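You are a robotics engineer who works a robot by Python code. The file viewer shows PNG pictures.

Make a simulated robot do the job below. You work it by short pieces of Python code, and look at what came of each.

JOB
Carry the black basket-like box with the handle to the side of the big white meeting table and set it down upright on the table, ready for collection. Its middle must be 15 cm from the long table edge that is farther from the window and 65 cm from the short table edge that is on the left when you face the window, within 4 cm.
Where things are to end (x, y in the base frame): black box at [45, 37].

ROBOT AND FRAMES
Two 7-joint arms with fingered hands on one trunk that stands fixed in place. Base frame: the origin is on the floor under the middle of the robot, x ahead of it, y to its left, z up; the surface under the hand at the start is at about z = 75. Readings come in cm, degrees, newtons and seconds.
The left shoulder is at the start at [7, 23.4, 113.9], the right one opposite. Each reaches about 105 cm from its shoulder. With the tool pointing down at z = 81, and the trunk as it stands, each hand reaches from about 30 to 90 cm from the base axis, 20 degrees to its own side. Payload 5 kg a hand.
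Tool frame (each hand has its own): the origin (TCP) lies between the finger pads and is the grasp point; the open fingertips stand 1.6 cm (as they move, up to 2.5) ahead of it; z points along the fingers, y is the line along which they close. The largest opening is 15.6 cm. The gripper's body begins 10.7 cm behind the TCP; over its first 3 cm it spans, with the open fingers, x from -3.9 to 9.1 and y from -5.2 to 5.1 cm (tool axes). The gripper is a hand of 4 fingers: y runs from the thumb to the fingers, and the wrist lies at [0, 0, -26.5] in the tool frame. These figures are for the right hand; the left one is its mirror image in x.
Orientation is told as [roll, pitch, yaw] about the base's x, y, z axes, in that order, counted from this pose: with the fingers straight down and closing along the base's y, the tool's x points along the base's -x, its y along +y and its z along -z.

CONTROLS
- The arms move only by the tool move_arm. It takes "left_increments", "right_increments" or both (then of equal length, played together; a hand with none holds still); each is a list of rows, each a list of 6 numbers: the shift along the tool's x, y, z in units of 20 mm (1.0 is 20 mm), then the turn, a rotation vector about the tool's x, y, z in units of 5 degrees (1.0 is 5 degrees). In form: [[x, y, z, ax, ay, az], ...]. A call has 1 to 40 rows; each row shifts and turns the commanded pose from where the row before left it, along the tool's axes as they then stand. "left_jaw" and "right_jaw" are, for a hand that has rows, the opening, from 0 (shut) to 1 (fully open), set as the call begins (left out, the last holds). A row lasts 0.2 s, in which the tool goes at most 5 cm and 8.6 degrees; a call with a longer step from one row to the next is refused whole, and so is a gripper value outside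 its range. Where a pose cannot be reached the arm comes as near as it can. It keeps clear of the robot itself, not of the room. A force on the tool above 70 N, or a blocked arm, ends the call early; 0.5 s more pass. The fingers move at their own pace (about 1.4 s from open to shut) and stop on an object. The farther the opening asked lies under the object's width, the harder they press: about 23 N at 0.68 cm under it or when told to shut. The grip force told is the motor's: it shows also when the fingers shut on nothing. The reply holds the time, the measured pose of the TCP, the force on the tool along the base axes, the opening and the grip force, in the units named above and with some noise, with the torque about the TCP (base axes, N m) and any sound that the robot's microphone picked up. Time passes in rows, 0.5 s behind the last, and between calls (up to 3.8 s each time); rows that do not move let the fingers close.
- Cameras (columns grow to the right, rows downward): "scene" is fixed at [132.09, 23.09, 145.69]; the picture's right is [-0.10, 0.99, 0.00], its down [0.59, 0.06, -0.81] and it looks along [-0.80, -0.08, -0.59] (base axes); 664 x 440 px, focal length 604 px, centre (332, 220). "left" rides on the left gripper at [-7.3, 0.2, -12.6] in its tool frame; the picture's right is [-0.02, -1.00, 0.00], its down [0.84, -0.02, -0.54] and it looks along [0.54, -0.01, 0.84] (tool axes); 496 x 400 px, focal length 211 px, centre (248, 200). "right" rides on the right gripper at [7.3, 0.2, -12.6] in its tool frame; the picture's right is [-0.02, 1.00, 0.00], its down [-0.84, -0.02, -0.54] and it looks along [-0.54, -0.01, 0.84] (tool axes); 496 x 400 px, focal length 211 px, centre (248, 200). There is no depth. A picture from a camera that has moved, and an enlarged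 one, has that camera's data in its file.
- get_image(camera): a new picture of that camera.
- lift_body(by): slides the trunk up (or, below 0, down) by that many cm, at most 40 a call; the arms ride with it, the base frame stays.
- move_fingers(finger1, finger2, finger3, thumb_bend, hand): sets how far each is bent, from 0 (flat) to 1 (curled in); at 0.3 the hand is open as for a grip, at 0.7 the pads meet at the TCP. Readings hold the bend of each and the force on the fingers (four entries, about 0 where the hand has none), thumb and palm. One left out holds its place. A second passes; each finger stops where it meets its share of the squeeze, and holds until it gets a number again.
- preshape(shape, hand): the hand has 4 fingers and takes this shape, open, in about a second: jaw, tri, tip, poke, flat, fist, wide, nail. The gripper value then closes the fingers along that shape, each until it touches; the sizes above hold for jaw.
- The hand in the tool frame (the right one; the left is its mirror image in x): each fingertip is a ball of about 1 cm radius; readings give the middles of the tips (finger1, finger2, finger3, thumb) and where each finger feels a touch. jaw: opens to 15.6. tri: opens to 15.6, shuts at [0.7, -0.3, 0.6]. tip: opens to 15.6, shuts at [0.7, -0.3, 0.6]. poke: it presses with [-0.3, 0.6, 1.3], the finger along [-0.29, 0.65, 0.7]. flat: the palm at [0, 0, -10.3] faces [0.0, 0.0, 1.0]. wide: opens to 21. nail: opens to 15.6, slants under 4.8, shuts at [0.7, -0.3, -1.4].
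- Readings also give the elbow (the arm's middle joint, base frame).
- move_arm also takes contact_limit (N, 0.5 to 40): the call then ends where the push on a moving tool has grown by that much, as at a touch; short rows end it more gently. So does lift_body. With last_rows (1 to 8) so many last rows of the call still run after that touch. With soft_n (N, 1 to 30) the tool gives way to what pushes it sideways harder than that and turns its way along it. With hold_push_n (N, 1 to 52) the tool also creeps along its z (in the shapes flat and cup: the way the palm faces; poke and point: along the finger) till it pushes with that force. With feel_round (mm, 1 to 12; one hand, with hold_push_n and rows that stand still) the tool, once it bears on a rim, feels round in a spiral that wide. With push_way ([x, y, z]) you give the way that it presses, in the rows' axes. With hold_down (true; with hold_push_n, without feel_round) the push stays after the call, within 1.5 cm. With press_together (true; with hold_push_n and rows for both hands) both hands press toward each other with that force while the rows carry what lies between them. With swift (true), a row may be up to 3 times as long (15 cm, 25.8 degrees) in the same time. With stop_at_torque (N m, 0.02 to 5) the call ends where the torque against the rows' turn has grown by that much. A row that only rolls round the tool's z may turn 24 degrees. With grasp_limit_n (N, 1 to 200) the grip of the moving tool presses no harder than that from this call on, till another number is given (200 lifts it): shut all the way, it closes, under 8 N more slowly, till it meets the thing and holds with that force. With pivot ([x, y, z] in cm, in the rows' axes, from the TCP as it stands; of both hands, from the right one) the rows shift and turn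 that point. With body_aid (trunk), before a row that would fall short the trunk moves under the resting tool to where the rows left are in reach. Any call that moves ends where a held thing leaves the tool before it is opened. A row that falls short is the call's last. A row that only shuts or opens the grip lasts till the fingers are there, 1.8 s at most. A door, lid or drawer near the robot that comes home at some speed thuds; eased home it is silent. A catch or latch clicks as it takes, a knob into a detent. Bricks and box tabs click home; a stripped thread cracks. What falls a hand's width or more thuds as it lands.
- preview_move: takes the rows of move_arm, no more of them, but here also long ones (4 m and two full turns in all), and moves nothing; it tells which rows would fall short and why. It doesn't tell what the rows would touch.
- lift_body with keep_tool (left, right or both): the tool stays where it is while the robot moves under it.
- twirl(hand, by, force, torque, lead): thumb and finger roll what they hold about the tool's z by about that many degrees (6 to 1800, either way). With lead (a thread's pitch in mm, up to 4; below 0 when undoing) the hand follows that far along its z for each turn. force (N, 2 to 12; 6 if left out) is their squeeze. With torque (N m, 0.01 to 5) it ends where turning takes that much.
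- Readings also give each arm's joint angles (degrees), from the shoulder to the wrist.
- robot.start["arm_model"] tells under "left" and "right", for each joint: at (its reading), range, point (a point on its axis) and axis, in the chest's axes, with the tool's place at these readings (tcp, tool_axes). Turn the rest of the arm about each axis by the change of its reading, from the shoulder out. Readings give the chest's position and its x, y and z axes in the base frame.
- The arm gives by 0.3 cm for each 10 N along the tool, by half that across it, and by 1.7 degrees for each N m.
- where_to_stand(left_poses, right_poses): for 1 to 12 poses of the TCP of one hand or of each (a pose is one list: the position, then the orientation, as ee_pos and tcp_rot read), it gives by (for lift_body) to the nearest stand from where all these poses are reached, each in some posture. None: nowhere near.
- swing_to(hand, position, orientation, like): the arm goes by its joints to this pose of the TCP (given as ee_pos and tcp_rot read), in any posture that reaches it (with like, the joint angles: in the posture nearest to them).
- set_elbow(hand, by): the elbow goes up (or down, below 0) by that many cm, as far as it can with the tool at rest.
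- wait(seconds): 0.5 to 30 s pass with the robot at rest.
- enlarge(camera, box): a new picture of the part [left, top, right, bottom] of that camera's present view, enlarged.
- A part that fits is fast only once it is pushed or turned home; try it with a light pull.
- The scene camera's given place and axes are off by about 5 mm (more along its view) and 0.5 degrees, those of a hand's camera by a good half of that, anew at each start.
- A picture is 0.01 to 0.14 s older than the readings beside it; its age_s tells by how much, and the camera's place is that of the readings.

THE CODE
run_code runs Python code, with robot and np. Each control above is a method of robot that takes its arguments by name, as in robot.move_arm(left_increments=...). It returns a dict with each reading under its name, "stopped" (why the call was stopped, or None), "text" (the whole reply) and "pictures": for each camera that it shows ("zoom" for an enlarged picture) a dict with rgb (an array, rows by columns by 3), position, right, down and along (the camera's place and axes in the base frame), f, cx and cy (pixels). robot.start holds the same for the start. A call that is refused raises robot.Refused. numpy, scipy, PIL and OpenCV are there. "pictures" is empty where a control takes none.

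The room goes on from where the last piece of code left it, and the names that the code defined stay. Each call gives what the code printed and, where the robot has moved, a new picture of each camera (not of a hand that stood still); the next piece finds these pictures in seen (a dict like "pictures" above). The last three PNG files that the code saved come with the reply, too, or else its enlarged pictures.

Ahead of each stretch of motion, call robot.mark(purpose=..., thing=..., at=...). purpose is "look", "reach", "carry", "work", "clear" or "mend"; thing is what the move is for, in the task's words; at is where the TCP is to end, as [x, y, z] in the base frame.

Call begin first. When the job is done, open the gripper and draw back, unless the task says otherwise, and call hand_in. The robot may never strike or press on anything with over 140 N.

Request:
begin()

```text
The code runs in /workdir/runs/start0.
time: 0.0
left_ee_pos: [48.15, 44.27, 101.35]
left_tcp_rot: [-0.1, 0.0, 0.1]
left_contact_force: [0.6, 0.0, 0.6]
left_wrist_torque: [-0.04, -0.01, 0.0]
left_opening: 15.59
left_gripper_force: 0.1
left_shape: jaw
left_bend: [0.3, 0.3, 0.3, 0.3]
left_finger forces: [0.0, 0.1, 0.0, 0.0, 0.0, 0.1]
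left_fingertips: [[-2.15, 8.83, 0.58], [2.17, 8.86, 0.61], [2.16, -8.83, 0.63], [-2.24, -8.86, 0.63]]
left_joint angles: [-0.5, 91.1, 17.8, 104.6, -84.4, 106.3, -74.4]
left_elbow: [10.24, 58.41, 115.56]
right_ee_pos: [61.71, -0.15, 107.17]
right_tcp_rot: [0.0, 0.0, 0.0]
right_contact_force: [0.4, -0.3, 1.0]
right_wrist_torque: [0.0, 0.02, 0.0]
right_opening: 15.61
right_gripper_force: 0.1
right_shape: jaw
right_bend: [0.3, 0.3, 0.3, 0.3]
right_finger forces: [0.1, 0.0, 0.0, 0.0, 0.0, 0.1]
right_fingertips: [[2.2, 8.7, 0.61], [-2.23, 8.74, 0.64], [-2.24, -8.67, 0.6], [2.17, -8.63, 0.59]]
right_joint angles: [90.5, 21.9, -64.9, 93.9, 92.4, -115.2, -17.3]
right_elbow: [40.79, -33.84, 115.64]
trunk travel left (down, up): [-52.5, 41.5]
chest position: [-0.01, -0.11, 113.82]
chest axes: [[1.0, 0.0002, -0.0001], [-0.0002, 1.0, -0.0002], [0.0001, 0.0002, 1.0]]
at 0 s; pictures: scene, right, left
```

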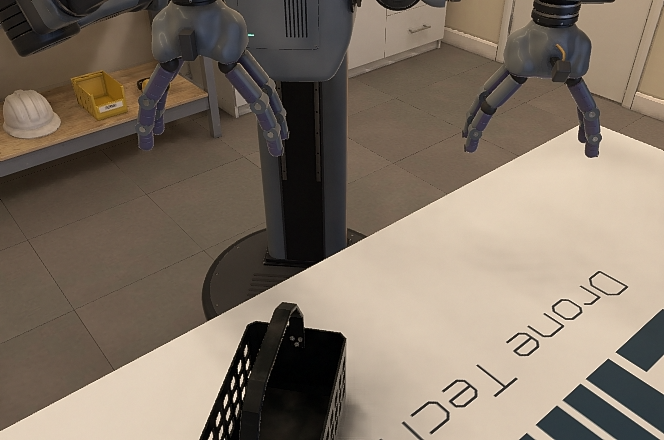

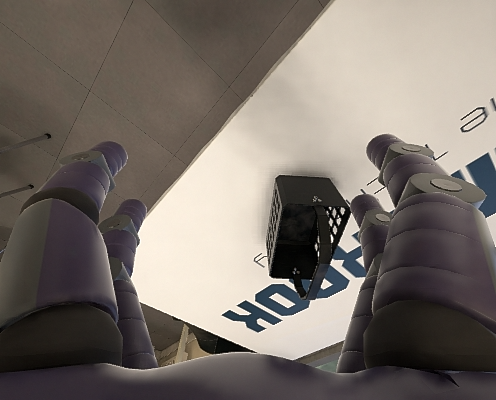

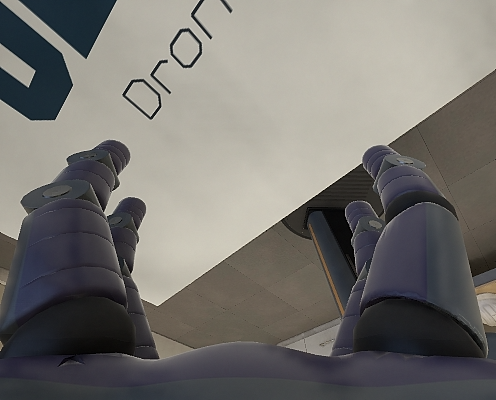

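```python
import numpy as np
from PIL import Image
S=robot.start
print(S.keys())
for k,p in S['pictures'].items():
    print(k,{a:(np.round(b,3) if a!='rgb' else b.shape) for a,b in p.items() if a in('rgb','position','right','down','along','f','cx','cy')})
print(S['arm_model'])
z1=robot.enlarge(camera='scene',box=[170,280,390,440])
z2=robot.enlarge(camera='right',box=[240,160,380,320])
Image.fromarray(z1['pictures']['zoom']['rgb']).save('z1.png')
Image.fromarray(z2['pictures']['zoom']['rgb']).save('z2.png')
for z in (z1,z2):
    p=z['pictures']['zoom']; print({a:(np.round(b,3) if a!='rgb' else b.shape) for a,b in p.items() if a in('rgb','position','right','down','along','f','cx','cy')})
```

```text
dict_keys(['stopped', 'text', 'time', 'left_ee_pos', 'left_tcp_rot', 'left_contact_force', 'left_wrist_torque', 'left_opening', 'left_gripper_force', 'left_shape', 'left_bend', 'left_finger forces', 'left_fingertips', 'left_joint angles', 'left_elbow', 'right_ee_pos', 'right_tcp_rot', 'right_contact_force', 'right_wrist_torque', 'right_opening', 'right_gripper_force', 'right_shape', 'right_bend', 'right_finger forces', 'right_fingertips', 'right_joint angles', 'right_elbow', 'trunk travel left (down, up)', 'chest position', 'chest axes', 'pictures', 'arm_model'])
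scene {'position': array([132.09,  23.09, 145.69]), 'right': array([-0.105,  0.994,  0.   ]), 'down': array([ 0.588,  0.062, -0.807]), 'along': array([-0.802, -0.084, -0.591]), 'f': np.float64(604.4), 'cx': np.float64(332.0), 'cy': np.float64(220.0), 'rgb': (440, 664, 3)}
right {'position': array([5.4380e+01, 2.0000e-02, 1.1987e+02]), 'right': array([0.023, 1.   , 0.001]), 'down': array([ 0.838, -0.02 ,  0.545]), 'along': array([ 0.545, -0.012, -0.838]), 'f': np.float64(210.6), 'cx': np.float64(248.0), 'cy': np.float64(200.0), 'rgb': (400, 496, 3)}
left {'position': array([ 55.41,  44.42, 113.72]), 'right': array([ 0.024, -1.   ,  0.001]), 'down': array([-0.838, -0.02 ,  0.545]), 'along': array([-0.545, -0.014, -0.838]), 'f': np.float64(210.6), 'cx': np.float64(248.0), 'cy': np.float64(200.0), 'rgb': (400, 496, 3)}
{'left': {'at': [-0.55, 91.12, 17.76, 104.62, -84.41, 106.34, -74.39], 'range': [[-66.0, 170.0], [-23.0, 147.0], [-147.0, 147.0], [2.0, 144.0], [-164.0, 164.0], [-115.0, 115.0], [-172.0, 172.0]], 'point': [[6.98, 15.68, 0.01], [6.98, 23.34, 0.01], [6.99, 33.88, 0.22], [10.13, 58.45, 1.68], [23.42, 58.13, 5.79], [48.15, 44.18, 13.88], [48.15, 44.18, 8.38]], 'axis': [[0.0, -1.0, -0.0002], [1.0, 0.0, -0.0094], [-0.0002, -0.9998, -0.0197], [0.2961, 0.0187, -0.955], [-0.9242, 0.2582, -0.2815], [0.269, 0.9631, 0.0003], [-0.0002, -0.0002, 1.0]], 'slides': [False, False, False, False, False, False, False], 'tcp': [48.15, 44.18, -12.58], 'tool_axes': [[-1.0, -0.0002, -0.0002], [-0.0002, 1.0, 0.0002], [0.0002, 0.0002, -1.0]]}, 'right': {'at': [90.5, 21.88, -64.92, 93.94, 92.36, -115.17, -17.31], 'range': [[-66.0, 170.0], [-23.0, 147.0], [-147.0, 147.0], [2.0, 144.0], [-164.0, 164.0], [-115.0, 115.0], [-172.0, 172.0]], 'point': [[6.98, -15.72, 0.01], [6.98, -23.38, 0.0],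 [16.77, -27.31, 0.09], [40.69, -33.72, 1.7], [47.44, -23.06, 7.57], [61.65, -0.25, 19.8], [61.65, -0.25, 14.3]], 'axis': [[0.0, -1.0, -0.0002], [0.0089, 0.0002, -1.0], [0.9279, -0.3726, 0.0082], [-0.166, -0.3935, 0.9042], [0.2691, 0.8641, 0.4254], [0.9547, -0.2974, 0.0003], [0.0003, 0.0001, -1.0]], 'slides': [False, False, False, False, False, False, False], 'tcp': [61.66, -0.25, -6.66], 'tool_axes': [[-1.0, -0.0002, -0.0003], [-0.0002, 1.0, 0.0001], [0.0003, 0.0001, -1.0]]}}
{'position': array([132.09,  23.09, 145.69]), 'right': array([-0.105,  0.994,  0.   ]), 'down': array([ 0.588,  0.062, -0.807]), 'along': array([-0.802, -0.084, -0.591]), 'f': np.float64(1662.2), 'cx': np.float64(475.0), 'cy': np.float64(-165.0), 'rgb': (440, 664, 3)}
{'position': array([5.4380e+01, 2.0000e-02, 1.1987e+02]), 'right': array([0.023, 1.   , 0.001]), 'down': array([ 0.838, -0.02 ,  0.545]), 'along': array([ 0.545, -0.012, -0.838]), 'f': np.float64(526.4), 'cx': np.float64(93.0), 'cy': np.float64(100.0), 'rgb': (400, 496, 3)}
at 0 s; pictures: z1.png, z2.png
```

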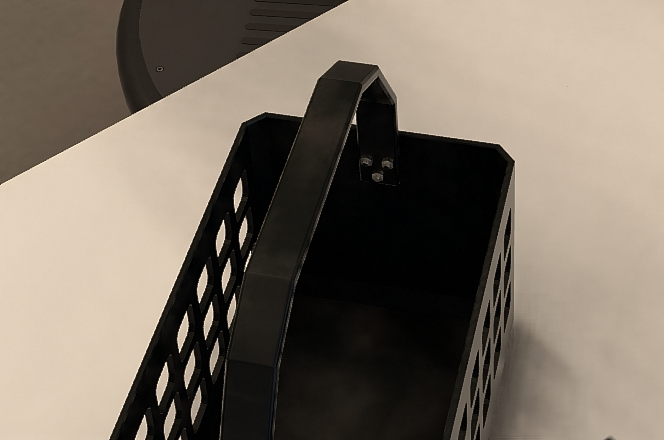

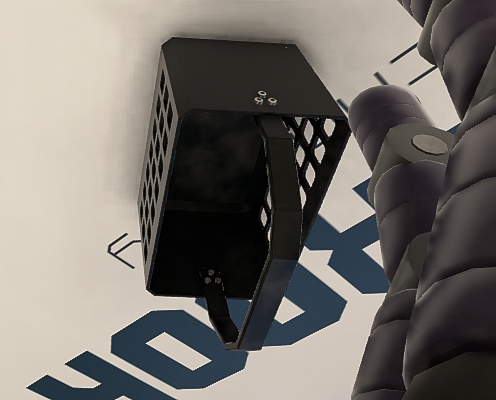

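```python
P=S['pictures']
def ray(p,u,v):
    d=p['along']+p['right']*(u-p['cx'])/p['f']+p['down']*(v-p['cy'])/p['f']
    return np.array(p['position'],float),d/np.linalg.norm(d)
def bp(p,u,v,z):
    o,d=ray(p,u,v); return o+d*(z-o[2])/d[2]
def proj(p,X):
    r=np.array(X,float)-p['position']; w=r@p['along']
    return np.array([p['cx']+p['f']*(r@p['right'])/w,p['cy']+p['f']*(r@p['down'])/w])
def tri(*obs):
    A=np.zeros((3,3));b=np.zeros(3)
    rs=[ray(*o) for o in obs]
    for o,d in rs:
        M=np.eye(3)-np.outer(d,d);A+=M;b+=M@o
    X=np.linalg.solve(A,b)
    return X.round(2),[round(np.linalg.norm(np.cross(X-o,d)),2) for o,d in rs]
sc=P['scene'];rc=P['right'];lc=P['left']
Z1=z1['pictures']['zoom'];Z2=z2['pictures']['zoom']
for uv in [(0,428),(206,321),(366,237),(578,126),(664,151)]: print('scene',uv,bp(sc,*uv,75).round(1))
for uv in [(333,0),(250,97),(147,213)]: print('right',uv,bp(rc,*uv,75).round(1))
for uv in [(496,67),(375,150),(158,305),(140,297)]: print('left',uv,bp(lc,*uv,75).round(1))
for nm,cam,box in [('a','scene',[520,90,664,186]),('b','scene',[200,280,380,440]),('c','right',[255,165,365,305]),('d','left',[60,220,260,380])]:
    z=robot.enlarge(camera=cam,box=box); globals()['Z'+nm]=z['pictures']['zoom']
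    im=z['pictures']['zoom']['rgb']
    if nm in 'bc': im=(255*(im/255.)**0.5).astype(np.uint8)
    if nm!='d': Image.fromarray(im).resize((im.shape[1]*2,im.shape[0]*2),Image.LANCZOS).save(nm+'.png')
```

```text
scene (0, 428) [ 87.9 -26.5  75. ]
scene (206, 321) [65.6 -4.3 75. ]
scene (366, 237) [40.9 20.  75. ]
scene (578, 126) [-10.1  70.3  75. ]
scene (664, 151) [ 0.8 87.5 75. ]
right (333, 0) [46.4 13.6 75. ]
right (250, 97) [59.9  0.3 75. ]
right (147, 213) [ 87.  -27.5  75. ]
left (496, 67) [55.8  5.8 75. ]
left (375, 150) [42.2 19.9 75. ]
left (158, 305) [-11.   71.9  75. ]
left (140, 297) [-6.7 76.6 75. ]
at 0 s; pictures: a.png, b.png, c.png
```

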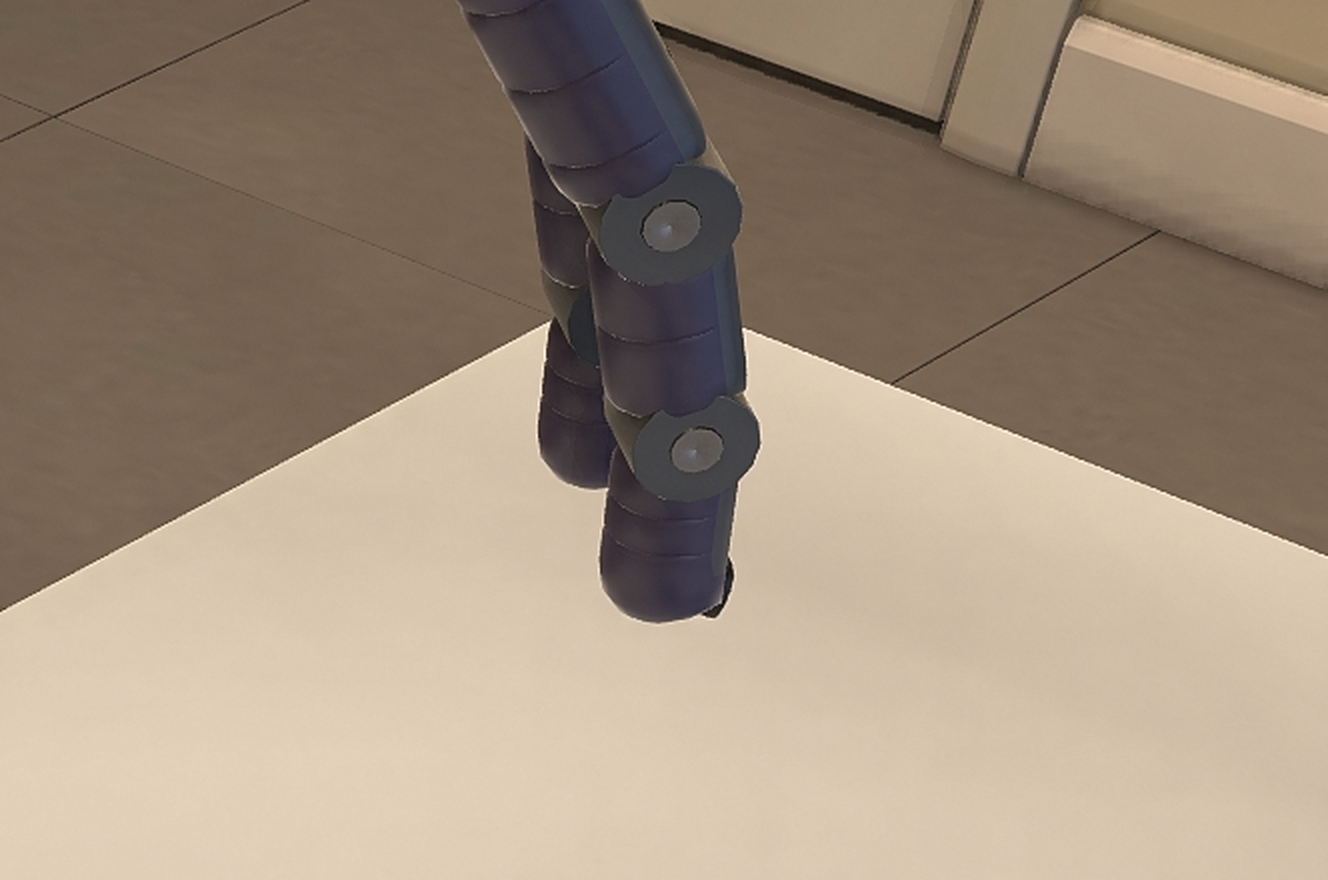

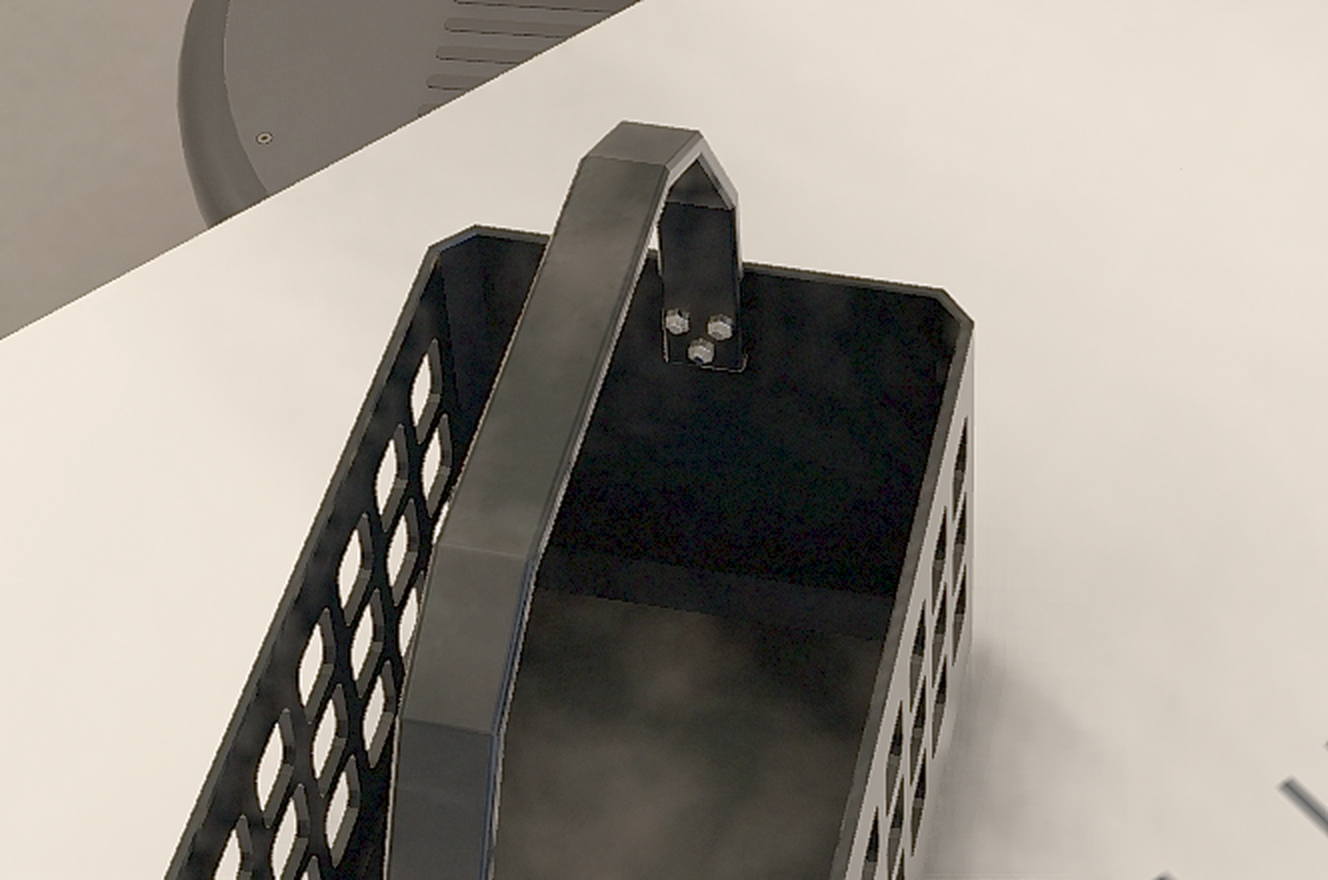

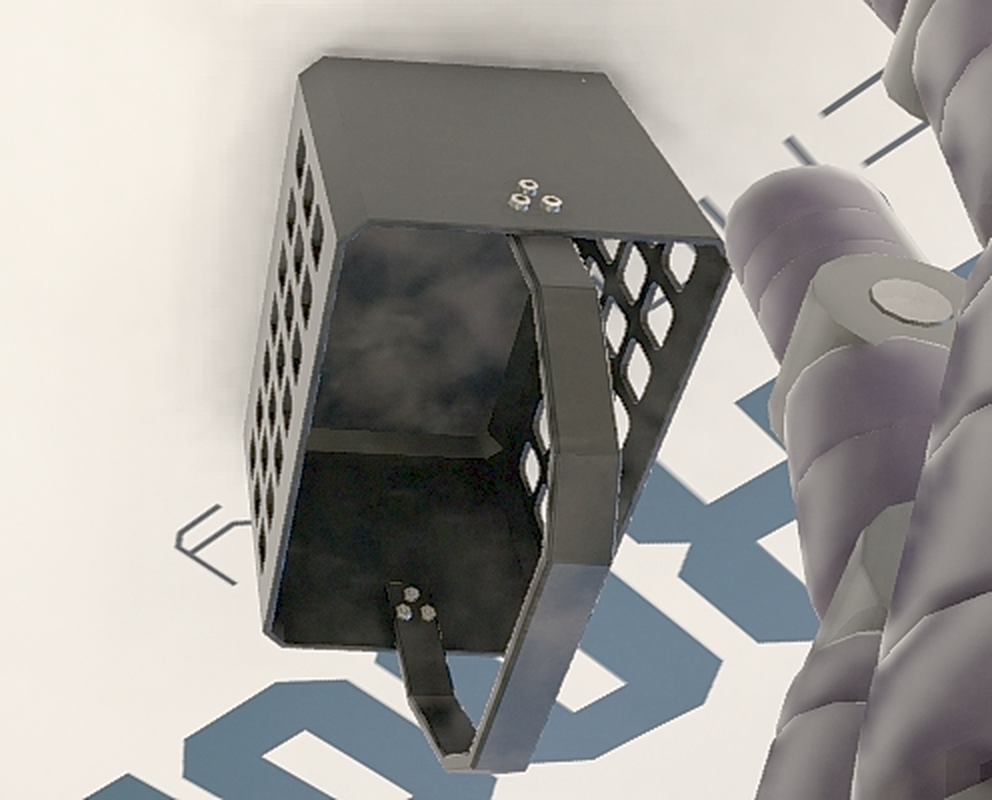

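```python
def T(b,c): return tri((Zb,b[0]/2,b[1]/2),(Zc,c[0]/2,c[1]/2))
pairs={'rim -y a':((478,226),(368,222)),'rim -y b':((430,248),(340,240)),'rim +y a':((943,289),(715,238)),'rim +y b':((973,322),(728,250)),
'h1 -':((665,203),(541,287)),'h1 +':((737,207),(592,287)),
'h2 -':((624,122),(556,453)),'h2 +':((700,131),(614,456)),
'h3 -':((583,157),(553,563)),'h3 +':((668,167),(611,566)),
'h4 -':((438,545),(475,768)),'h4 +':((530,558),(527,768))}
for k,(b,c) in pairs.items(): print(k,T(b,c))
for uv in [(326,57),(302,75),(605,74),(246,425)]: print('bottom',uv,bp(Zc,uv[0]/2,uv[1]/2,75).round(1))
for z in (86,87,88):
  print(z,[bp(Zc,u/2,v/2,z).round(1) for u,v in [(264,628),(282,647),(368,222),(340,240),(715,238),(728,250)]])
# table edges
e1=[bp(Za,u/2,v/2,75) for u,v in [(0,610),(550,320)]]; e2=[bp(Za,u/2,v/2,75) for u,v in [(745,327),(1327,555)]]
print(np.round(e1,1),np.round(e2,1))
A=bp(sc,0,428,75)[:2];B=e1[1][:2];d=(B-A)/np.linalg.norm(B-A);n=np.array([d[1],-d[0]])
g=np.array([45,37.]);print('dir',d,np.degrees(np.arctan2(d[1],d[0])),'from long',(g-A)@n,'from short',[(e[:2]-g)@d for e in e2], (np.array([-11,71.9])-g)@d)
```

```text
rim -y a (array([76.56,  7.01, 87.32]), [np.float64(0.1), np.float64(0.1)])
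rim -y b (array([77.32,  6.08, 87.26]), [np.float64(0.01), np.float64(0.01)])
rim +y a (array([77.46, 18.44, 87.35]), [np.float64(0.05), np.float64(0.05)])
rim +y b (array([78.17, 19.19, 87.05]), [np.float64(0.08), np.float64(0.08)])
h1 - (array([77.58, 12.  , 89.69]), [np.float64(0.05), np.float64(0.05)])
h1 + (array([77.59, 13.64, 89.72]), [np.float64(0.01), np.float64(0.01)])
h2 - (array([79.96, 11.57, 94.5 ]), [np.float64(0.05), np.float64(0.05)])
h2 + (array([80.09, 13.28, 94.53]), [np.float64(0.05), np.float64(0.05)])
h3 - (array([82.75, 11.36, 96.18]), [np.float64(0.05), np.float64(0.05)])
h3 + (array([82.89, 13.13, 96.19]), [np.float64(0.01), np.float64(0.01)])
h4 - (array([93.05, 10.46, 96.17]), [np.float64(0.01), np.float64(0.01)])
h4 + (array([93.15, 12.22, 96.14]), [np.float64(0.01), np.float64(0.01)])
bottom (326, 57) [76.7  7.1 75. ]
bottom (302, 75) [77.5  6.2 75. ]
bottom (605, 74) [77.8 18.8 75. ]
bottom (246, 425) [97.3  4.3 75. ]
86 [array([98.9,  4.4, 86. ]), array([100.2,   5.2,  86. ]), array([77.5,  7.2, 86. ]), array([78.2,  6.3, 86. ]), array([78.4, 19.2, 86. ]), array([79. , 19.7, 86. ])]
87 [array([97.5,  4.2, 87. ]), array([98.8,  5. , 87. ]), array([76.8,  7. , 87. ]), array([77.5,  6.1, 87. ]), array([77.7, 18.6, 87. ]), array([78.2, 19.1, 87. ])]
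88 [array([96.2,  4.1, 88. ]), array([97.5,  4.9, 88. ]), array([76.1,  6.8, 88. ]), array([76.8,  5.9, 88. ]), array([77., 18., 88.]), array([77.5, 18.6, 88. ])]
[[  6.9  53.4  75. ]
 [-10.7  70.7  75. ]] [[-10.8  75.9  75. ]
 [  0.6  87.6  75. ]]
dir [-0.71231966  0.70185519] 135.4239639194471 from long 15.10345012275008 from short [np.float64(67.08929925200795), np.float64(67.15759304103366)] 64.38464692172559
at 0 s; pictures: none, as the robot has not moved
```

```python
from scipy.spatial.transform import Rotation as Rot, Slerp
R0=np.diag([-1.,1,-1])
def RR(rpy): return Rot.from_euler('xyz',rpy,degrees=True).as_matrix()@R0
def rows_from(poses,p0,Rm0):
    rows=[];p=np.array(p0,float);R=Rm0
    for q,Q in poses:
        rows.append([float(x) for x in list(R.T@(np.array(q)-p)/2)+list(np.degrees(Rot.from_matrix(R.T@Q).as_rotvec())/5)])
        p=np.array(q,float);R=Q
    return rows
def bez(cp,t):
    cp=[np.array(c,float) for c in cp]
    while len(cp)>1: cp=[a*(1-t)+b*t for a,b in zip(cp[:-1],cp[1:])]
    return cp[0]
def path(cp,Ra,Rb,n,r0=0,r1=1):
    ts=np.linspace(0,1,400);pts=np.array([bez(cp,t) for t in ts]);s=np.r_[0,np.cumsum(np.linalg.norm(np.diff(pts,axis=0),axis=1))];s/=s[-1]
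    sl=Slerp([0,1],Rot.from_matrix([Ra,Rb]));out=[]
    for i in range(1,n+1):
        u=i/n;u=0.5-0.5*np.cos(np.pi*u)
        w=np.clip((u-r0)/(r1-r0),0,1)
        out.append((bez(cp,np.interp(u,s,ts)),sl(w).as_matrix()))
    return out
H=np.array([87.96,11.8,95.95])
p0=np.array(S['left_ee_pos']);Rs=RR(S['left_tcp_rot'])
for th in (12,15,18,22):
    Rg=RR([0,-th,-5]);G=H+Rg[:,2]*1.0;pre=G-Rg[:,2]*7
    goal=np.array([45,37,G[2]])+np.r_[(G-H)[:2],0]
    poses=path([p0,[66,32,104],pre+[-3,3,2],pre],Rs,Rg,14)+path([pre,G],Rg,Rg,3)+path([G,G+[0,0,6],goal+[0,0,6],goal],Rg,Rg,18)
    rows=rows_from(poses,p0,Rs)
    r=robot.preview_move(left_increments=rows)
    print(th,G.round(1),r['text'])
```

```text
12 [88.2 11.8 95. ] left hand would fall short: row 10, 11, 12, 13, 14, 15, 16, 17, 18, 19, 20, 21, 22 (row 10: joint 1, 2 at its end (1 is at the shoulder); short by 2.8 cm and 1.0 degrees; another posture of the arm reaches the last pose; with body_aid the robot looks for a place from which the rows are in reach)
left fingertips at the last pose, as now bent (base frame): [[48.2, 45.4, 94.8], [44.0, 45.8, 93.9], [42.4, 28.3, 93.9], [46.7, 27.9, 94.8]]
15 [88.2 11.8 95. ] left hand would fall short: row 10, 11, 12, 13, 14, 15, 16, 17, 18, 19, 20, 21, 22 (row 10: joint 1, 2 at its end (1 is at the shoulder); short by 1.3 cm and 0.0 degrees; another posture of the arm reaches the last pose; with body_aid the robot looks for a place from which the rows are in reach)
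left fingertips at the last pose, as now bent (base frame): [[48.3, 45.4, 95.0], [44.1, 45.8, 93.8], [42.5, 28.3, 93.8], [46.7, 27.9, 94.9]]
18 [88.3 11.8 95. ] left hand would fall short: row 11, 12, 13, 14, 15, 16, 17, 18, 19, 20, 21, 22 (row 11: joint 1, 2 at its end (1 is at the shoulder); short by 4.0 cm and 1.0 degrees; another posture of the arm reaches the last pose; with body_aid the robot looks for a place from which the rows are in reach)
left fingertips at the last pose, as now bent (base frame): [[48.3, 45.4, 95.0], [44.2, 45.8, 93.7], [42.6, 28.3, 93.7], [46.8, 27.9, 95.0]]
22 [88.3 11.8 95. ] left hand would fall short: row 11, 12, 13, 14, 15, 16, 17, 18, 19, 20, 21 (row 11: joint 1, 2 at its end (1 is at the shoulder); short by 2.0 cm and 1.0 degrees; another posture of the arm reaches the last pose; with body_aid the robot looks for a place from which the rows are in reach)
left fingertips at the last pose, as now bent (base frame): [[48.4, 45.4, 95.3], [44.3, 45.8, 93.6], [42.8, 28.3, 93.6], [46.8, 27.9, 95.2]]
at 0 s; pictures: scene
```

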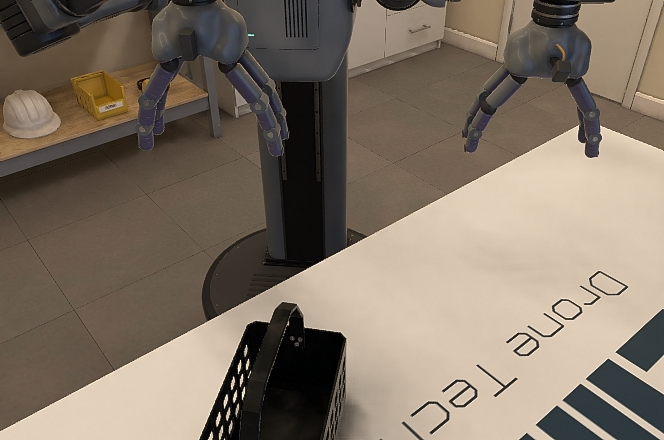

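```python
from scipy.optimize import least_squares
AM=S['arm_model']
def fk(q,side='left',chest=np.array([0,0,113.85])):
    m=AM[side];R=np.eye(3);t=np.zeros(3);pts=[]
    for i in range(7):
        a=np.array(m['axis'][i]);a=a/np.linalg.norm(a);p=np.array(m['point'][i])
        pts.append(R@p+t+chest)
        Ri=Rot.from_rotvec(a*np.radians(q[i]-m['at'][i])).as_matrix()
        t=R@(p-Ri@p)+t;R=R@Ri
    return R@np.array(m['tcp'])+t+chest,R@np.array(m['tool_axes']).T,np.array(pts)
lo,hi=np.array(AM['left']['range']).T
def ik(p,R,q0,ez=None,w=0.002,chest=np.array([0,0,113.85])):
    def f(q):
        a,B,pts=fk(q,chest=chest)
        r=list(a-p)+list(np.degrees(Rot.from_matrix(B.T@R).as_rotvec())*0.5)+list(w*(q-q0))
        if ez is not None: r.append(0.2*(pts[3][2]-ez))
        return r
    s=least_squares(f,np.clip(q0,lo+.1,hi-.1),bounds=(lo,hi));a,B,pts=fk(s.x,chest=chest)
    return s.x,np.linalg.norm(a-p),pts
q0=np.array(S['left_joint angles'])
print(fk(q0)[0])
for th in (15,20,25,30):
  Rg=RR([0,-th,-5]);G=H+Rg[:,2]*1.0
  for ez in (106,112,118):
    q,e,pts=ik(G,Rg,np.array([70,20,-50,50,-90,80,-30.]),ez)
    q2,e2,pts2=ik(np.array([45.3,37,95]),Rg,q,ez-6)
    print(th,ez,q.round(0),round(e,2),pts[3].round(0),'| goal',q2.round(0),round(e2,2),pts2[3].round(0))
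```

```text
[ 48.19107906  44.17723416 101.33029675]
15 106 [  75.    2.  -15.   37. -164.   96.  -87.] 0.16 [ 42.  24. 108.] | goal [ -14.   64.   36.  128. -104.  106.  -73.] 0.0 [  6.  56. 100.]
15 112 [  83.    9.  -44.   31. -135.   90.  -82.] 0.0 [ 42.  26. 112.] | goal [ 145.  107. -128.  128.  -97.   97.  -71.] 0.0 [  4.  58. 106.]
15 118 [ 97.  12. -98.  28. -83.  79. -79.] 0.0 [ 42.  27. 118.] | goal [109. 103. -96. 128. -91.  88. -70.] 0.0 [  2.  58. 112.]
20 106 [  72.    7.  -24.   45. -156.   93.  -83.] 0.0 [ 41.  26. 106.] | goal [ -24.   62.   45.  131. -105.  101.  -74.] 0.0 [  3.  56. 100.]
20 112 [  84.   16.  -60.   41. -121.   84.  -75.] 0.0 [ 42.  30. 112.] | goal [ 135.  110. -118.  131.  -98.   91.  -72.] 0.0 [  1.  57. 106.]
20 118 [ 97.  18. -96.  39. -88.  74. -73.] 0.0 [ 41.  31. 118.] | goal [104. 108. -92. 131. -92.  82. -71.] 0.0 [ -0.  58. 112.]
25 106 [  73.   15.  -38.   52. -142.   88.  -77.] 0.0 [ 41.  30. 106.] | goal [ 147.  120. -127.  135. -105.   94.  -75.] 0.0 [  0.  55. 100.]
25 112 [  85.   21.  -67.   49. -116.   79.  -71.] 0.0 [ 41.  33. 112.] | goal [ 127.  114. -111.  134.  -99.   85.  -73.] 0.0 [ -2.  57. 106.]
25 118 [ 98.  23. -96.  48. -92.  69. -68.] 0.0 [ 40.  34. 118.] | goal [101. 112. -90. 134. -93.  77. -72.] 0.0 [ -3.  57. 112.]
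30 106 [  73.   20.  -46.   58. -136.   82.  -72.] 0.0 [ 40.  33. 106.] | goal [ -41.   57.   59.  138. -105.   88.  -77.] 0.0 [ -3.  54. 100.]
30 112 [  85.   26.  -71.   56. -115.   73.  -66.] 0.0 [ 40.  36. 112.] | goal [ 120.  118. -106.  137.  -99.   79.  -75.] 0.0 [ -5.  56. 106.]
30 118 [ 98.  26. -97.  55. -95.  64. -64.] 0.0 [ 40.  36. 118.] | goal [ 99. 117. -89. 137. -94.  70. -73.] 0.0 [ -6.  56. 112.]
at 0 s; pictures: none, as the robot has not moved
```

```python
import re
def pv(poses,p0,Rs):
    r=robot.preview_move(left_increments=rows_from(poses,p0,Rs)); return r['text'].split('\n')[0][:230]
for th in (20,28,35):
    Rg=RR([0,-th,-5]);G=H+Rg[:,2]*1.0;pre=G-Rg[:,2]*7
    for nm,cp,r1 in [('direct',[p0,pre],1),('early tilt',[p0,pre],0.4),('dip',[p0,[55,40,92],[72,22,100],pre],0.5),('fwd first',[p0,[78,44,101],pre],0.7),('side first',[p0,[55,25,100],pre],0.6)]:
        poses=path(cp,Rs,Rg,18,0,r1)+path([pre,G],Rg,Rg,3)
        print(th,nm,pv(poses,p0,Rs))
```

```text
20 direct left hand would fall short: row 14, 15, 16, 17, 19, 20, 21 (row 14: joint 1, 2 at its end (1 is at the shoulder); short by 2.1 cm and 1.0 degrees; another posture of the arm reaches the last pose; with body_aid the robot looks for
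20 early tilt left hand would fall short: row 14, 15, 16, 17, 19, 20, 21 (row 14: joint 1, 2 at its end (1 is at the shoulder); short by 0.9 cm and 0.0 degrees; another posture of the arm reaches the last pose; with body_aid the robot looks for
20 dip left hand would fall short: row 14, 15, 16, 17, 19, 20, 21 (row 14: joint 1, 2 at its end (1 is at the shoulder); short by 0.7 cm and 0.0 degrees; another posture of the arm reaches the last pose; with body_aid the robot looks for
20 fwd first left hand would fall short: row 14, 15, 16, 17, 19, 20, 21 (row 14: joint 1, 2 at its end (1 is at the shoulder); short by 2.7 cm and 0.0 degrees; another posture of the arm reaches the last pose; with body_aid the robot looks for
20 side first left hand would fall short: row 14, 15, 16, 17, 19, 20, 21 (row 14: joint 1, 2 at its end (1 is at the shoulder); short by 0.8 cm and 0.0 degrees; another posture of the arm reaches the last pose; with body_aid the robot looks for
28 direct left hand would fall short: row 15, 16, 17, 19, 20, 21 (row 15: joint 1, 2 at its end (1 is at the shoulder); short by 0.7 cm and 0.0 degrees; another posture of the arm reaches the last pose; with body_aid the robot looks for a p
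28 early tilt left hand would fall short: row 16, 17, 19, 20, 21 (row 16: joint 1, 2 at its end (1 is at the shoulder); short by 1.8 cm and 0.0 degrees; another posture of the arm reaches the last pose; with body_aid the robot looks for a place
28 dip left hand would fall short: row 16, 17, 19, 20, 21 (row 16: joint 1, 2 at its end (1 is at the shoulder); short by 1.8 cm and 0.0 degrees; another posture of the arm reaches the last pose; with body_aid the robot looks for a place
28 fwd first left hand would fall short: row 15, 16, 17, 19, 20, 21 (row 15: joint 1, 2 at its end (1 is at the shoulder); short by 0.6 cm and 0.0 degrees; another posture of the arm reaches the last pose; with body_aid the robot looks for a p
28 side first left hand would fall short: row 16, 17, 19, 20, 21 (row 16: joint 1, 2 at its end (1 is at the shoulder); short by 1.9 cm and 0.0 degrees; another posture of the arm reaches the last pose; with body_aid the robot looks for a place
35 direct left hand would fall short: row 18, 19, 20, 21 (row 18: joint 1, 2 at its end (1 is at the shoulder); short by 0.6 cm and 0.0 degrees; another posture of the arm reaches the last pose; with body_aid the robot looks for a place fro
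35 early tilt left hand would fall short: row 18, 19, 20, 21 (row 18: joint 1, 2 at its end (1 is at the shoulder); short by 0.5 cm and 0.0 degrees; another posture of the arm reaches the last pose; with body_aid the robot looks for a place fro
35 dip left hand would fall short: row 18, 19, 20, 21 (row 18: joint 1, 2 at its end (1 is at the shoulder); short by 0.5 cm and 0.0 degrees; another posture of the arm reaches the last pose; with body_aid the robot looks for a place fro
35 fwd first left hand would fall short: row 18, 19, 20, 21 (row 18: joint 1, 2 at its end (1 is at the shoulder); short by 0.5 cm and 0.0 degrees; another posture of the arm reaches the last pose; with body_aid the robot looks for a place fro
35 side first left hand would fall short: row 18, 19, 20, 21 (row 18: joint 1, 2 at its end (1 is at the shoulder); short by 0.6 cm and 0.0 degrees; another posture of the arm reaches the last pose; with body_aid the robot looks for a place fro
at 0 s; pictures: scene
```

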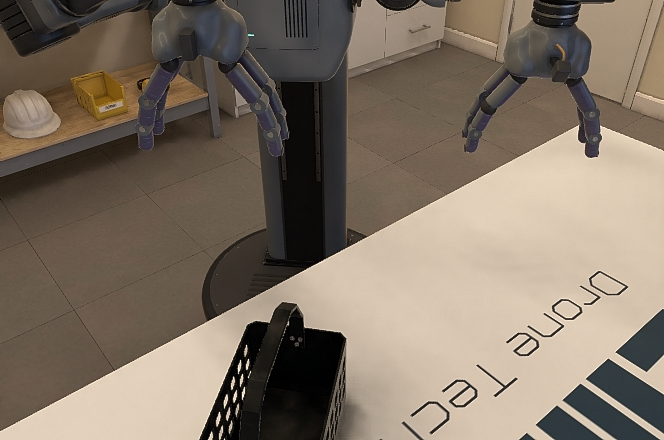

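```python
th=20
Rg=RR([0,-th,-5]);G=H+Rg[:,2]*1.0
for back in (8,):
  pre=G-Rg[:,2]*back
  for ez in (110,114,118,122):
    q,e,pts=ik(pre,Rg,np.array([85,20,-70,50,-100,80,-70.]),ez)
    print('pre',pre.round(1),'ez',ez,q.round(0),round(e,2),pts[3].round(0))
    for t in np.linspace(0,1,9):
        a,B,pp=fk(q0+(q-q0)*t)
        tips=np.array([a+B@np.array(v) for v in S['left_fingertips']])
        print('   ',round(t,2),a.round(1),Rot.from_matrix(B@R0).as_euler('xyz',degrees=True).round(0),'lowest tip',tips[:,2].min().round(1),'elbow',pp[3].round(0),'wrist',pp[5].round(0))
print(robot.where_to_stand(left_poses=[list(G)+[0,-th,-5],[45.3,37,95,0,-th,-5]])['text'])
```

```text
pre [ 85.6  12.  102.5] ez 110 [  79.   13.  -36.   50. -141.   99.  -78.] 0.0 [ 41.  30. 110.]
    0.0 [ 48.2  44.2 101.3] [-0. -0.  0.] lowest tip 100.7 elbow [ 10.  58. 116.] wrist [ 48.  44. 128.]
    0.12 [52.1 47.9 99.2] [-6. -5.  8.] lowest tip 97.6 elbow [ 11.  58. 110.] wrist [ 50.  50. 125.]
    0.25 [56.5 49.2 96.3] [-11.  -7.  13.] lowest tip 93.7 elbow [ 14.  57. 105.] wrist [ 52.  54. 122.]
    0.38 [61.8 47.6 93.3] [-16.  -8.  15.] lowest tip 90.1 elbow [ 18.  54. 101.] wrist [ 57.  54. 119.]
    0.5 [67.8 43.3 91.4] [-18.  -8.  15.] lowest tip 87.8 elbow [23. 51. 99.] wrist [ 62.  50. 116.]
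    0.62 [73.7 36.7 91.3] [-18.  -9.  12.] lowest tip 87.7 elbow [29. 46. 99.] wrist [ 68.  44. 116.]
    0.75 [79.  28.7 93.2] [-15. -12.   8.] lowest tip 89.9 elbow [ 35.  41. 101.] wrist [ 73.  35. 118.]
    0.88 [83.  20.2 97. ] [ -9. -15.   2.] lowest tip 94.5 elbow [ 39.  36. 105.] wrist [ 76.  24. 122.]
    1.0 [ 85.6  12.  102.5] [ -0. -20.  -5.] lowest tip 101.2 elbow [ 41.  30. 110.] wrist [ 77.  13. 127.]
pre [ 85.6  12.  102.5] ez 114 [  87.   19.  -57.   48. -121.   92.  -73.] 0.0 [ 41.  32. 114.]
    0.0 [ 48.2  44.2 101.3] [-0. -0.  0.] lowest tip 100.7 elbow [ 10.  58. 116.] wrist [ 48.  44. 128.]
    0.12 [51.9 47.  98.7] [-7. -3.  7.] lowest tip 96.8 elbow [ 11.  58. 110.] wrist [ 50.  50. 125.]
    0.25 [56.4 47.1 95.4] [-14.  -5.  12.] lowest tip 92.5 elbow [ 14.  57. 105.] wrist [ 53.  53. 121.]
    0.38 [61.8 44.5 92.5] [-19.  -5.  14.] lowest tip 88.9 elbow [ 18.  55. 102.] wrist [ 58.  52. 117.]
    0.5 [67.7 39.3 90.9] [-22.  -5.  13.] lowest tip 86.9 elbow [ 24.  51. 101.] wrist [ 63.  48. 115.]
    0.62 [73.3 32.5 91. ] [-21.  -7.  10.] lowest tip 87.0 elbow [ 29.  47. 101.] wrist [ 69.  41. 116.]
    0.75 [78.3 25.  93. ] [-17. -10.   6.] lowest tip 89.5 elbow [ 35.  43. 104.] wrist [ 73.  32. 118.]
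    0.88 [82.4 17.9 96.8] [-10. -14.   1.] lowest tip 94.2 elbow [ 39.  38. 108.] wrist [ 76.  23. 122.]
    1.0 [ 85.6  12.  102.5] [ -0. -20.  -5.] lowest tip 101.2 elbow [ 41.  32. 114.] wrist [ 77.  13. 127.]
pre [ 85.6  12.  102.5] ez 118 [  96.   21.  -77.   46. -103.   86.  -71.] 0.0 [ 41.  33. 118.]
    0.0 [ 48.2  44.2 101.3] [-0. -0.  0.] lowest tip 100.7 elbow [ 10.  58. 116.] wrist [ 48.  44. 128.]
    0.12 [51.8 45.9 98.1] [-9. -2.  7.] lowest tip 96.0 elbow [ 11.  58. 110.] wrist [ 50.  50. 124.]
    0.25 [56.4 44.9 94.5] [-17.  -2.  11.] lowest tip 91.2 elbow [ 14.  57. 106.] wrist [ 54.  52. 120.]
    0.38 [61.8 41.  91.6] [-23.  -2.  12.] lowest tip 87.6 elbow [ 19.  55. 103.] wrist [ 59.  51. 116.]
    0.5 [67.4 34.9 90.2] [-25.  -2.  10.] lowest tip 85.7 elbow [ 24.  52. 102.] wrist [ 65.  46. 114.]
    0.62 [72.8 27.8 90.4] [-24.  -4.   7.] lowest tip 86.1 elbow [ 30.  48. 103.] wrist [ 70.  38. 114.]
    0.75 [77.5 20.9 92.4] [-20.  -7.   3.] lowest tip 88.6 elbow [ 35.  43. 107.] wrist [ 74.  30. 117.]
    0.88 [81.7 15.5 96.3] [-11. -13.  -1.] lowest tip 93.5 elbow [ 39.  38. 112.] wrist [ 76.  21. 122.]
    1.0 [ 85.6  12.  102.5] [ -0. -20.  -5.] lowest tip 101.2 elbow [ 41.  33. 118.] wrist [ 77.  13. 127.]
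pre [ 85.6  12.  102.5] ez 122 [105.  22. -98.  46. -85.  79. -70.] 0.0 [ 40.  33. 122.]
    0.0 [ 48.2  44.2 101.3] [-0. -0.  0.] lowest tip 100.7 elbow [ 10.  58. 116.] wrist [ 48.  44. 128.]
    0.12 [51.6 44.7 97.5] [-11.  -1.   6.] lowest tip 95.1 elbow [ 11.  58. 110.] wrist [ 51.  50. 123.]
    0.25 [56.3 42.2 93.6] [-21.  -0.   9.] lowest tip 89.9 elbow [ 14.  57. 106.] wrist [ 55.  51. 118.]
    0.38 [61.6 36.8 90.7] [-27.   1.   9.] lowest tip 86.1 elbow [ 19.  55. 103.] wrist [ 60.  49. 114.]
    0.5 [66.9 29.7 89.4] [-30.   1.   6.] lowest tip 84.5 elbow [ 25.  51. 103.] wrist [ 66.  43. 112.]
    0.62 [71.7 22.3 89.7] [-28.  -1.   3.] lowest tip 84.9 elbow [ 31.  48. 105.] wrist [ 71.  35. 113.]
    0.75 [76.1 16.2 91.5] [-22.  -5.  -0.] lowest tip 87.4 elbow [ 36.  43. 109.] wrist [ 74.  26. 116.]
    0.88 [80.7 12.7 95.3] [-13. -11.  -3.] lowest tip 92.4 elbow [ 39.  38. 115.] wrist [ 76.  19. 121.]
    1.0 [ 85.6  12.  102.5] [  0. -20.  -5.] lowest tip 101.2 elbow [ 40.  33. 122.] wrist [ 77.  13. 127.]
by: 0.0
at 0 s; pictures: scene
```

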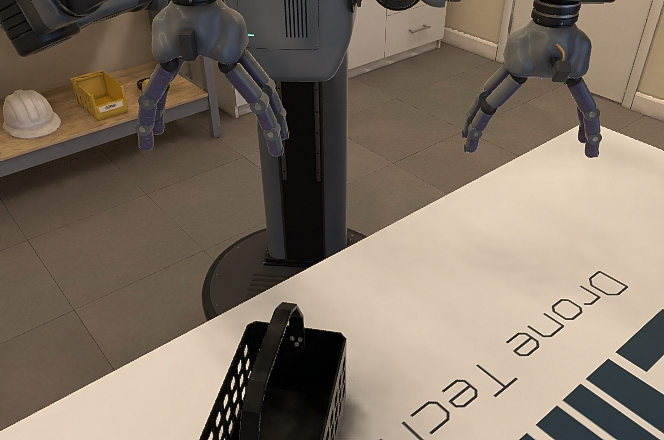

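```python
for wp,rpy in [([60,36,103],[0,-8,-2]),([64,33,104],[0,-10,-2]),([68,30,104],[0,-12,-3]),([66,31,107],[0,-12,-3])]:
  for ez in (110,114,118):
    q,e,pts=ik(np.array(wp,float),RR(rpy),np.array([80,55,-60,85,-100,100,-70.]),ez)
    tr=np.array([fk(q0+(q-q0)*t)[0] for t in np.linspace(0,1,11)])
    rr=np.array([Rot.from_matrix(fk(q0+(q-q0)*t)[1]@R0).as_euler('xyz',degrees=True) for t in np.linspace(0,1,11)])
    print(wp,ez,q.round(0),round(e,2),'elbow',pts[3].round(0),'min z',tr[:,2].min().round(1),'mid',tr[5].round(1),rr[5].round(0))
```

```text
[60, 36, 103] 110 [  68.   66.  -42.   95. -101.  111.  -70.] 0.0 elbow [ 23.  54. 110.] min z 99.7 mid [52.7 43.3 99.7] [-5. -4.  4.]
[60, 36, 103] 114 [ 85.  70. -64.  95. -93. 104. -69.] 0.0 elbow [ 22.  55. 114.] min z 99.6 mid [53.1 42.1 99.6] [-6. -3.  3.]
[60, 36, 103] 118 [107.  72. -90.  95. -86.  98. -69.] 0.0 elbow [ 20.  56. 118.] min z 99.2 mid [53.6 40.2 99.2] [-8. -3.  1.]
[64, 33, 104] 110 [  73.   58.  -45.   90. -105.  111.  -69.] 0.0 elbow [ 27.  52. 110.] min z 99.0 mid [54.6 42.9 99. ] [-7. -4.  5.]
[64, 33, 104] 114 [ 86.  63. -63.  89. -96. 104. -68.] 0.0 elbow [ 26.  53. 114.] min z 99.0 mid [55.  41.5 99. ] [-8. -4.  4.]
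[64, 33, 104] 118 [102.  65. -84.  89. -89.  98. -67.] 0.0 elbow [ 24.  54. 118.] min z 98.7 mid [55.4 39.6 98.7] [-10.  -4.   3.]
[68, 30, 104] 110 [  75.   52.  -47.   84. -109.  109.  -70.] 0.0 elbow [ 30.  50. 110.] min z 98.0 mid [56.6 42.6 98. ] [-9. -5.  6.]
[68, 30, 104] 114 [  86.   56.  -63.   84. -100.  102.  -68.] 0.0 elbow [ 29.  51. 114.] min z 98.0 mid [56.9 41.  98. ] [-11.  -5.   5.]
[68, 30, 104] 118 [100.  58. -82.  84. -91.  96. -67.] 0.0 elbow [ 28.  52. 118.] min z 97.7 mid [57.3 38.9 97.7] [-13.  -4.   4.]
[66, 31, 107] 110 [  74.   52.  -42.   86. -109.  113.  -70.] 0.0 elbow [ 30.  50. 110.] min z 99.5 mid [55.6 43.  99.6] [-8. -5.  5.]
[66, 31, 107] 114 [  86.   57.  -58.   86. -100.  107.  -68.] 0.0 elbow [ 28.  51. 114.] min z 99.5 mid [56.  41.5 99.6] [-10.  -5.   5.]
[66, 31, 107] 118 [100.  60. -77.  86. -91. 100. -67.] 0.0 elbow [ 27.  52. 118.] min z 99.3 mid [56.4 39.6 99.5] [-12.  -5.   3.]
at 0 s; pictures: none, as the robot has not moved
```

```python
th=20
Rg=RR([0,-th,-5]);G=H+Rg[:,2]*1.0;pre=G-Rg[:,2]*7
robot.mark(purpose='reach',thing='handle of the black box',at=[float(x) for x in G.round(1)])
r=robot.swing_to(hand='left',position=[64,33,104],orientation=[0,-10,-2],like=[86,63,-63,89,-96,104,-68])
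print(r['text'])
p1=np.array(r['left_ee_pos']);R1=RR(r['left_tcp_rot'])
poses=path([p1,[75,22,105],pre+[-2,2,2.5],pre],R1,Rg,11)
rest=path([pre,G],Rg,Rg,3)
t=robot.preview_move(left_increments=rows_from(poses+rest,p1,R1))['text'];print(t)
if 'short' not in t and not r['stopped']:
    r=robot.move_arm(left_increments=rows_from(poses,p1,R1),left_jaw=0.5)
    print(r['text'])
```

```text
time: 5.5
left_ee_pos: [63.77, 33.08, 103.7]
left_tcp_rot: [-0.2, -9.8, -1.8]
left_contact_force: [-0.8, 0.1, -2.4]
left_wrist_torque: [0.02, -0.11, 0.03]
left_opening: 15.59
left_gripper_force: 0.1
left_shape: jaw
left_bend: [0.3, 0.3, 0.3, 0.3]
left_finger forces: [0.0, 0.0, 0.0, 0.0, 0.0, 0.1]
left_fingertips: [[-2.15, 8.83, 0.58], [2.17, 8.86, 0.61], [2.16, -8.83, 0.63], [-2.24, -8.86, 0.63]]
left_joint angles: [85.9, 62.5, -62.4, 89.0, -96.3, 104.8, -67.6]
left_elbow: [25.89, 53.43, 112.98]
right_ee_pos: [61.62, -0.22, 107.09]
right_tcp_rot: [-0.1, 0.1, 0.0]
right_contact_force: [0.2, -0.5, -1.9]
right_wrist_torque: [0.03, -0.07, 0.02]
right_opening: 15.61
right_gripper_force: 0.0
right_shape: jaw
right_bend: [0.3, 0.3, 0.3, 0.3]
right_finger forces: [0.0, 0.1, 0.1, 0.0, 0.1, 0.0]
right_fingertips: [[2.2, 8.7, 0.61], [-2.23, 8.74, 0.64], [-2.24, -8.67, 0.6], [2.17, -8.63, 0.59]]
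right_joint angles: [91.6, 21.9, -65.4, 93.4, 93.3, -115.1, -17.4]
right_elbow: [40.64, -33.57, 115.66]
trunk travel left (down, up): [-51.8, 42.2]
chest position: [0.03, 0.05, 113.09]
chest axes: [[1.0, 0.0, 0.0004], [0.0, 1.0, 0.0], [-0.0004, 0.0, 1.0]]
every row is in reach
left fingertips at the last pose, as now bent (base frame): [[91.5, 20.2, 95.6], [87.4, 20.6, 94.0], [85.9, 3.1, 94.0], [90.0, 2.7, 95.5]]
time: 8.1
left_ee_pos: [86.25, 11.88, 101.81]
left_tcp_rot: [0.3, -19.8, -5.0]
left_contact_force: [0.2, 0.1, 0.4]
left_wrist_torque: [0.03, -0.04, -0.03]
left_opening: 7.76
left_gripper_force: 0.1
left_shape: jaw
left_bend: [0.5, 0.5, 0.5, 0.5]
left_finger forces: [0.1, 0.0, 0.1, 0.0, 0.0, 0.0]
left_fingertips: [[-2.21, 4.78, 0.66], [2.22, 4.78, 0.62], [2.21, -4.76, 0.65], [-2.26, -4.92, 0.71]]
left_joint angles: [92.0, 19.3, -68.6, 44.4, -111.3, 87.9, -72.4]
left_elbow: [41.04, 32.15, 116.3]
right_ee_pos: [61.79, -0.19, 107.2]
right_tcp_rot: [0.0, 0.0, 0.0]
right_contact_force: [0.5, 0.2, -0.5]
right_wrist_torque: [0.01, 0.01, 0.0]
right_opening: 15.61
right_gripper_force: 0.1
right_shape: jaw
right_bend: [0.3, 0.3, 0.3, 0.3]
right_finger forces: [0.0, 0.1, 0.0, 0.0, 0.1, 0.0]
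right_fingertips: [[2.2, 8.7, 0.61], [-2.23, 8.74, 0.64], [-2.24, -8.67, 0.6], [2.17, -8.63, 0.59]]
right_joint angles: [91.2, 22.1, -65.6, 93.8, 93.0, -114.7, -17.4]
right_elbow: [40.48, -33.96, 115.95]
left joints allow a turn about the tool's z of: [100.0, -250.0]
trunk travel left (down, up): [-52.5, 41.5]
chest position: [-0.03, -0.06, 113.77]
chest axes: [[1.0, 0.0, -0.0002], [0.0, 1.0, -0.0002], [0.0002, 0.0002, 1.0]]
at 8 s; pictures: scene, left
```

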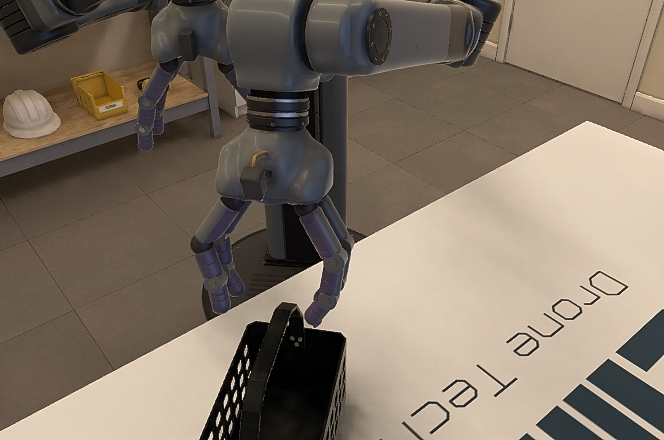

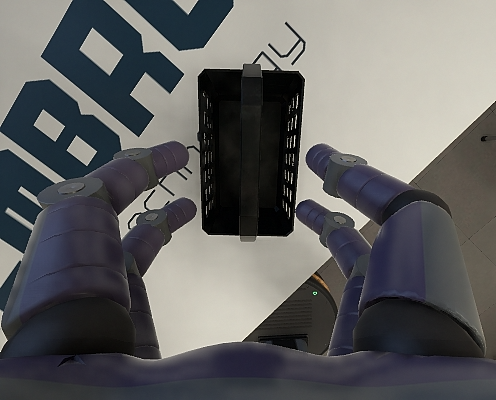

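```python
z=robot.enlarge(camera='left',box=[170,50,330,250]);Zl=z['pictures']['zoom']
import cv2
im=(255*(Zl['rgb']/255.)**0.5).astype(np.uint8);im=cv2.resize(im,None,fx=2,fy=2,interpolation=cv2.INTER_CUBIC)
for k,(b,c) in pairs.items():
    X=T(b,c)[0];u=proj(Zl,X)*2;cv2.circle(im,(int(u[0]),int(u[1])),3,(255,0,0),-1);print(k,u.round(0))
Image.fromarray(im).save('l.png')
print(Zl['position'],Zl['f'])
p2=np.array(r['left_ee_pos']);R2=RR(r['left_tcp_rot'])
for yaw in (-5,-44.6):
    Rp=RR([0,-th,yaw]);goal=np.array([45,37,95.95])+Rp[:,2]*1.0
    poses=path([p2,G],R2,Rg,3)+path([G,G+[0,0,7],goal+[0,0,7],goal],Rg,Rp,22,0.1,0.9)+path([goal,goal-Rp[:,2]*10],Rp,Rp,5)
    print(yaw,pv(poses,p2,R2))
```

```text
rim -y a [636. 741.]
rim -y b [661. 719.]
rim +y a [322. 737.]
rim +y b [301. 717.]
h1 - [499. 749.]
h1 + [450. 752.]
h2 - [513. 737.]
h2 + [450. 737.]
h3 - [517. 657.]
h3 + [445. 656.]
h4 - [532. 205.]
h4 + [452. 206.]
[ 88.89  11.77 116.1 ] 421.1
-5 every row is in reach
-44.6 every row is in reach
at 8 s; pictures: scene, l.png
```

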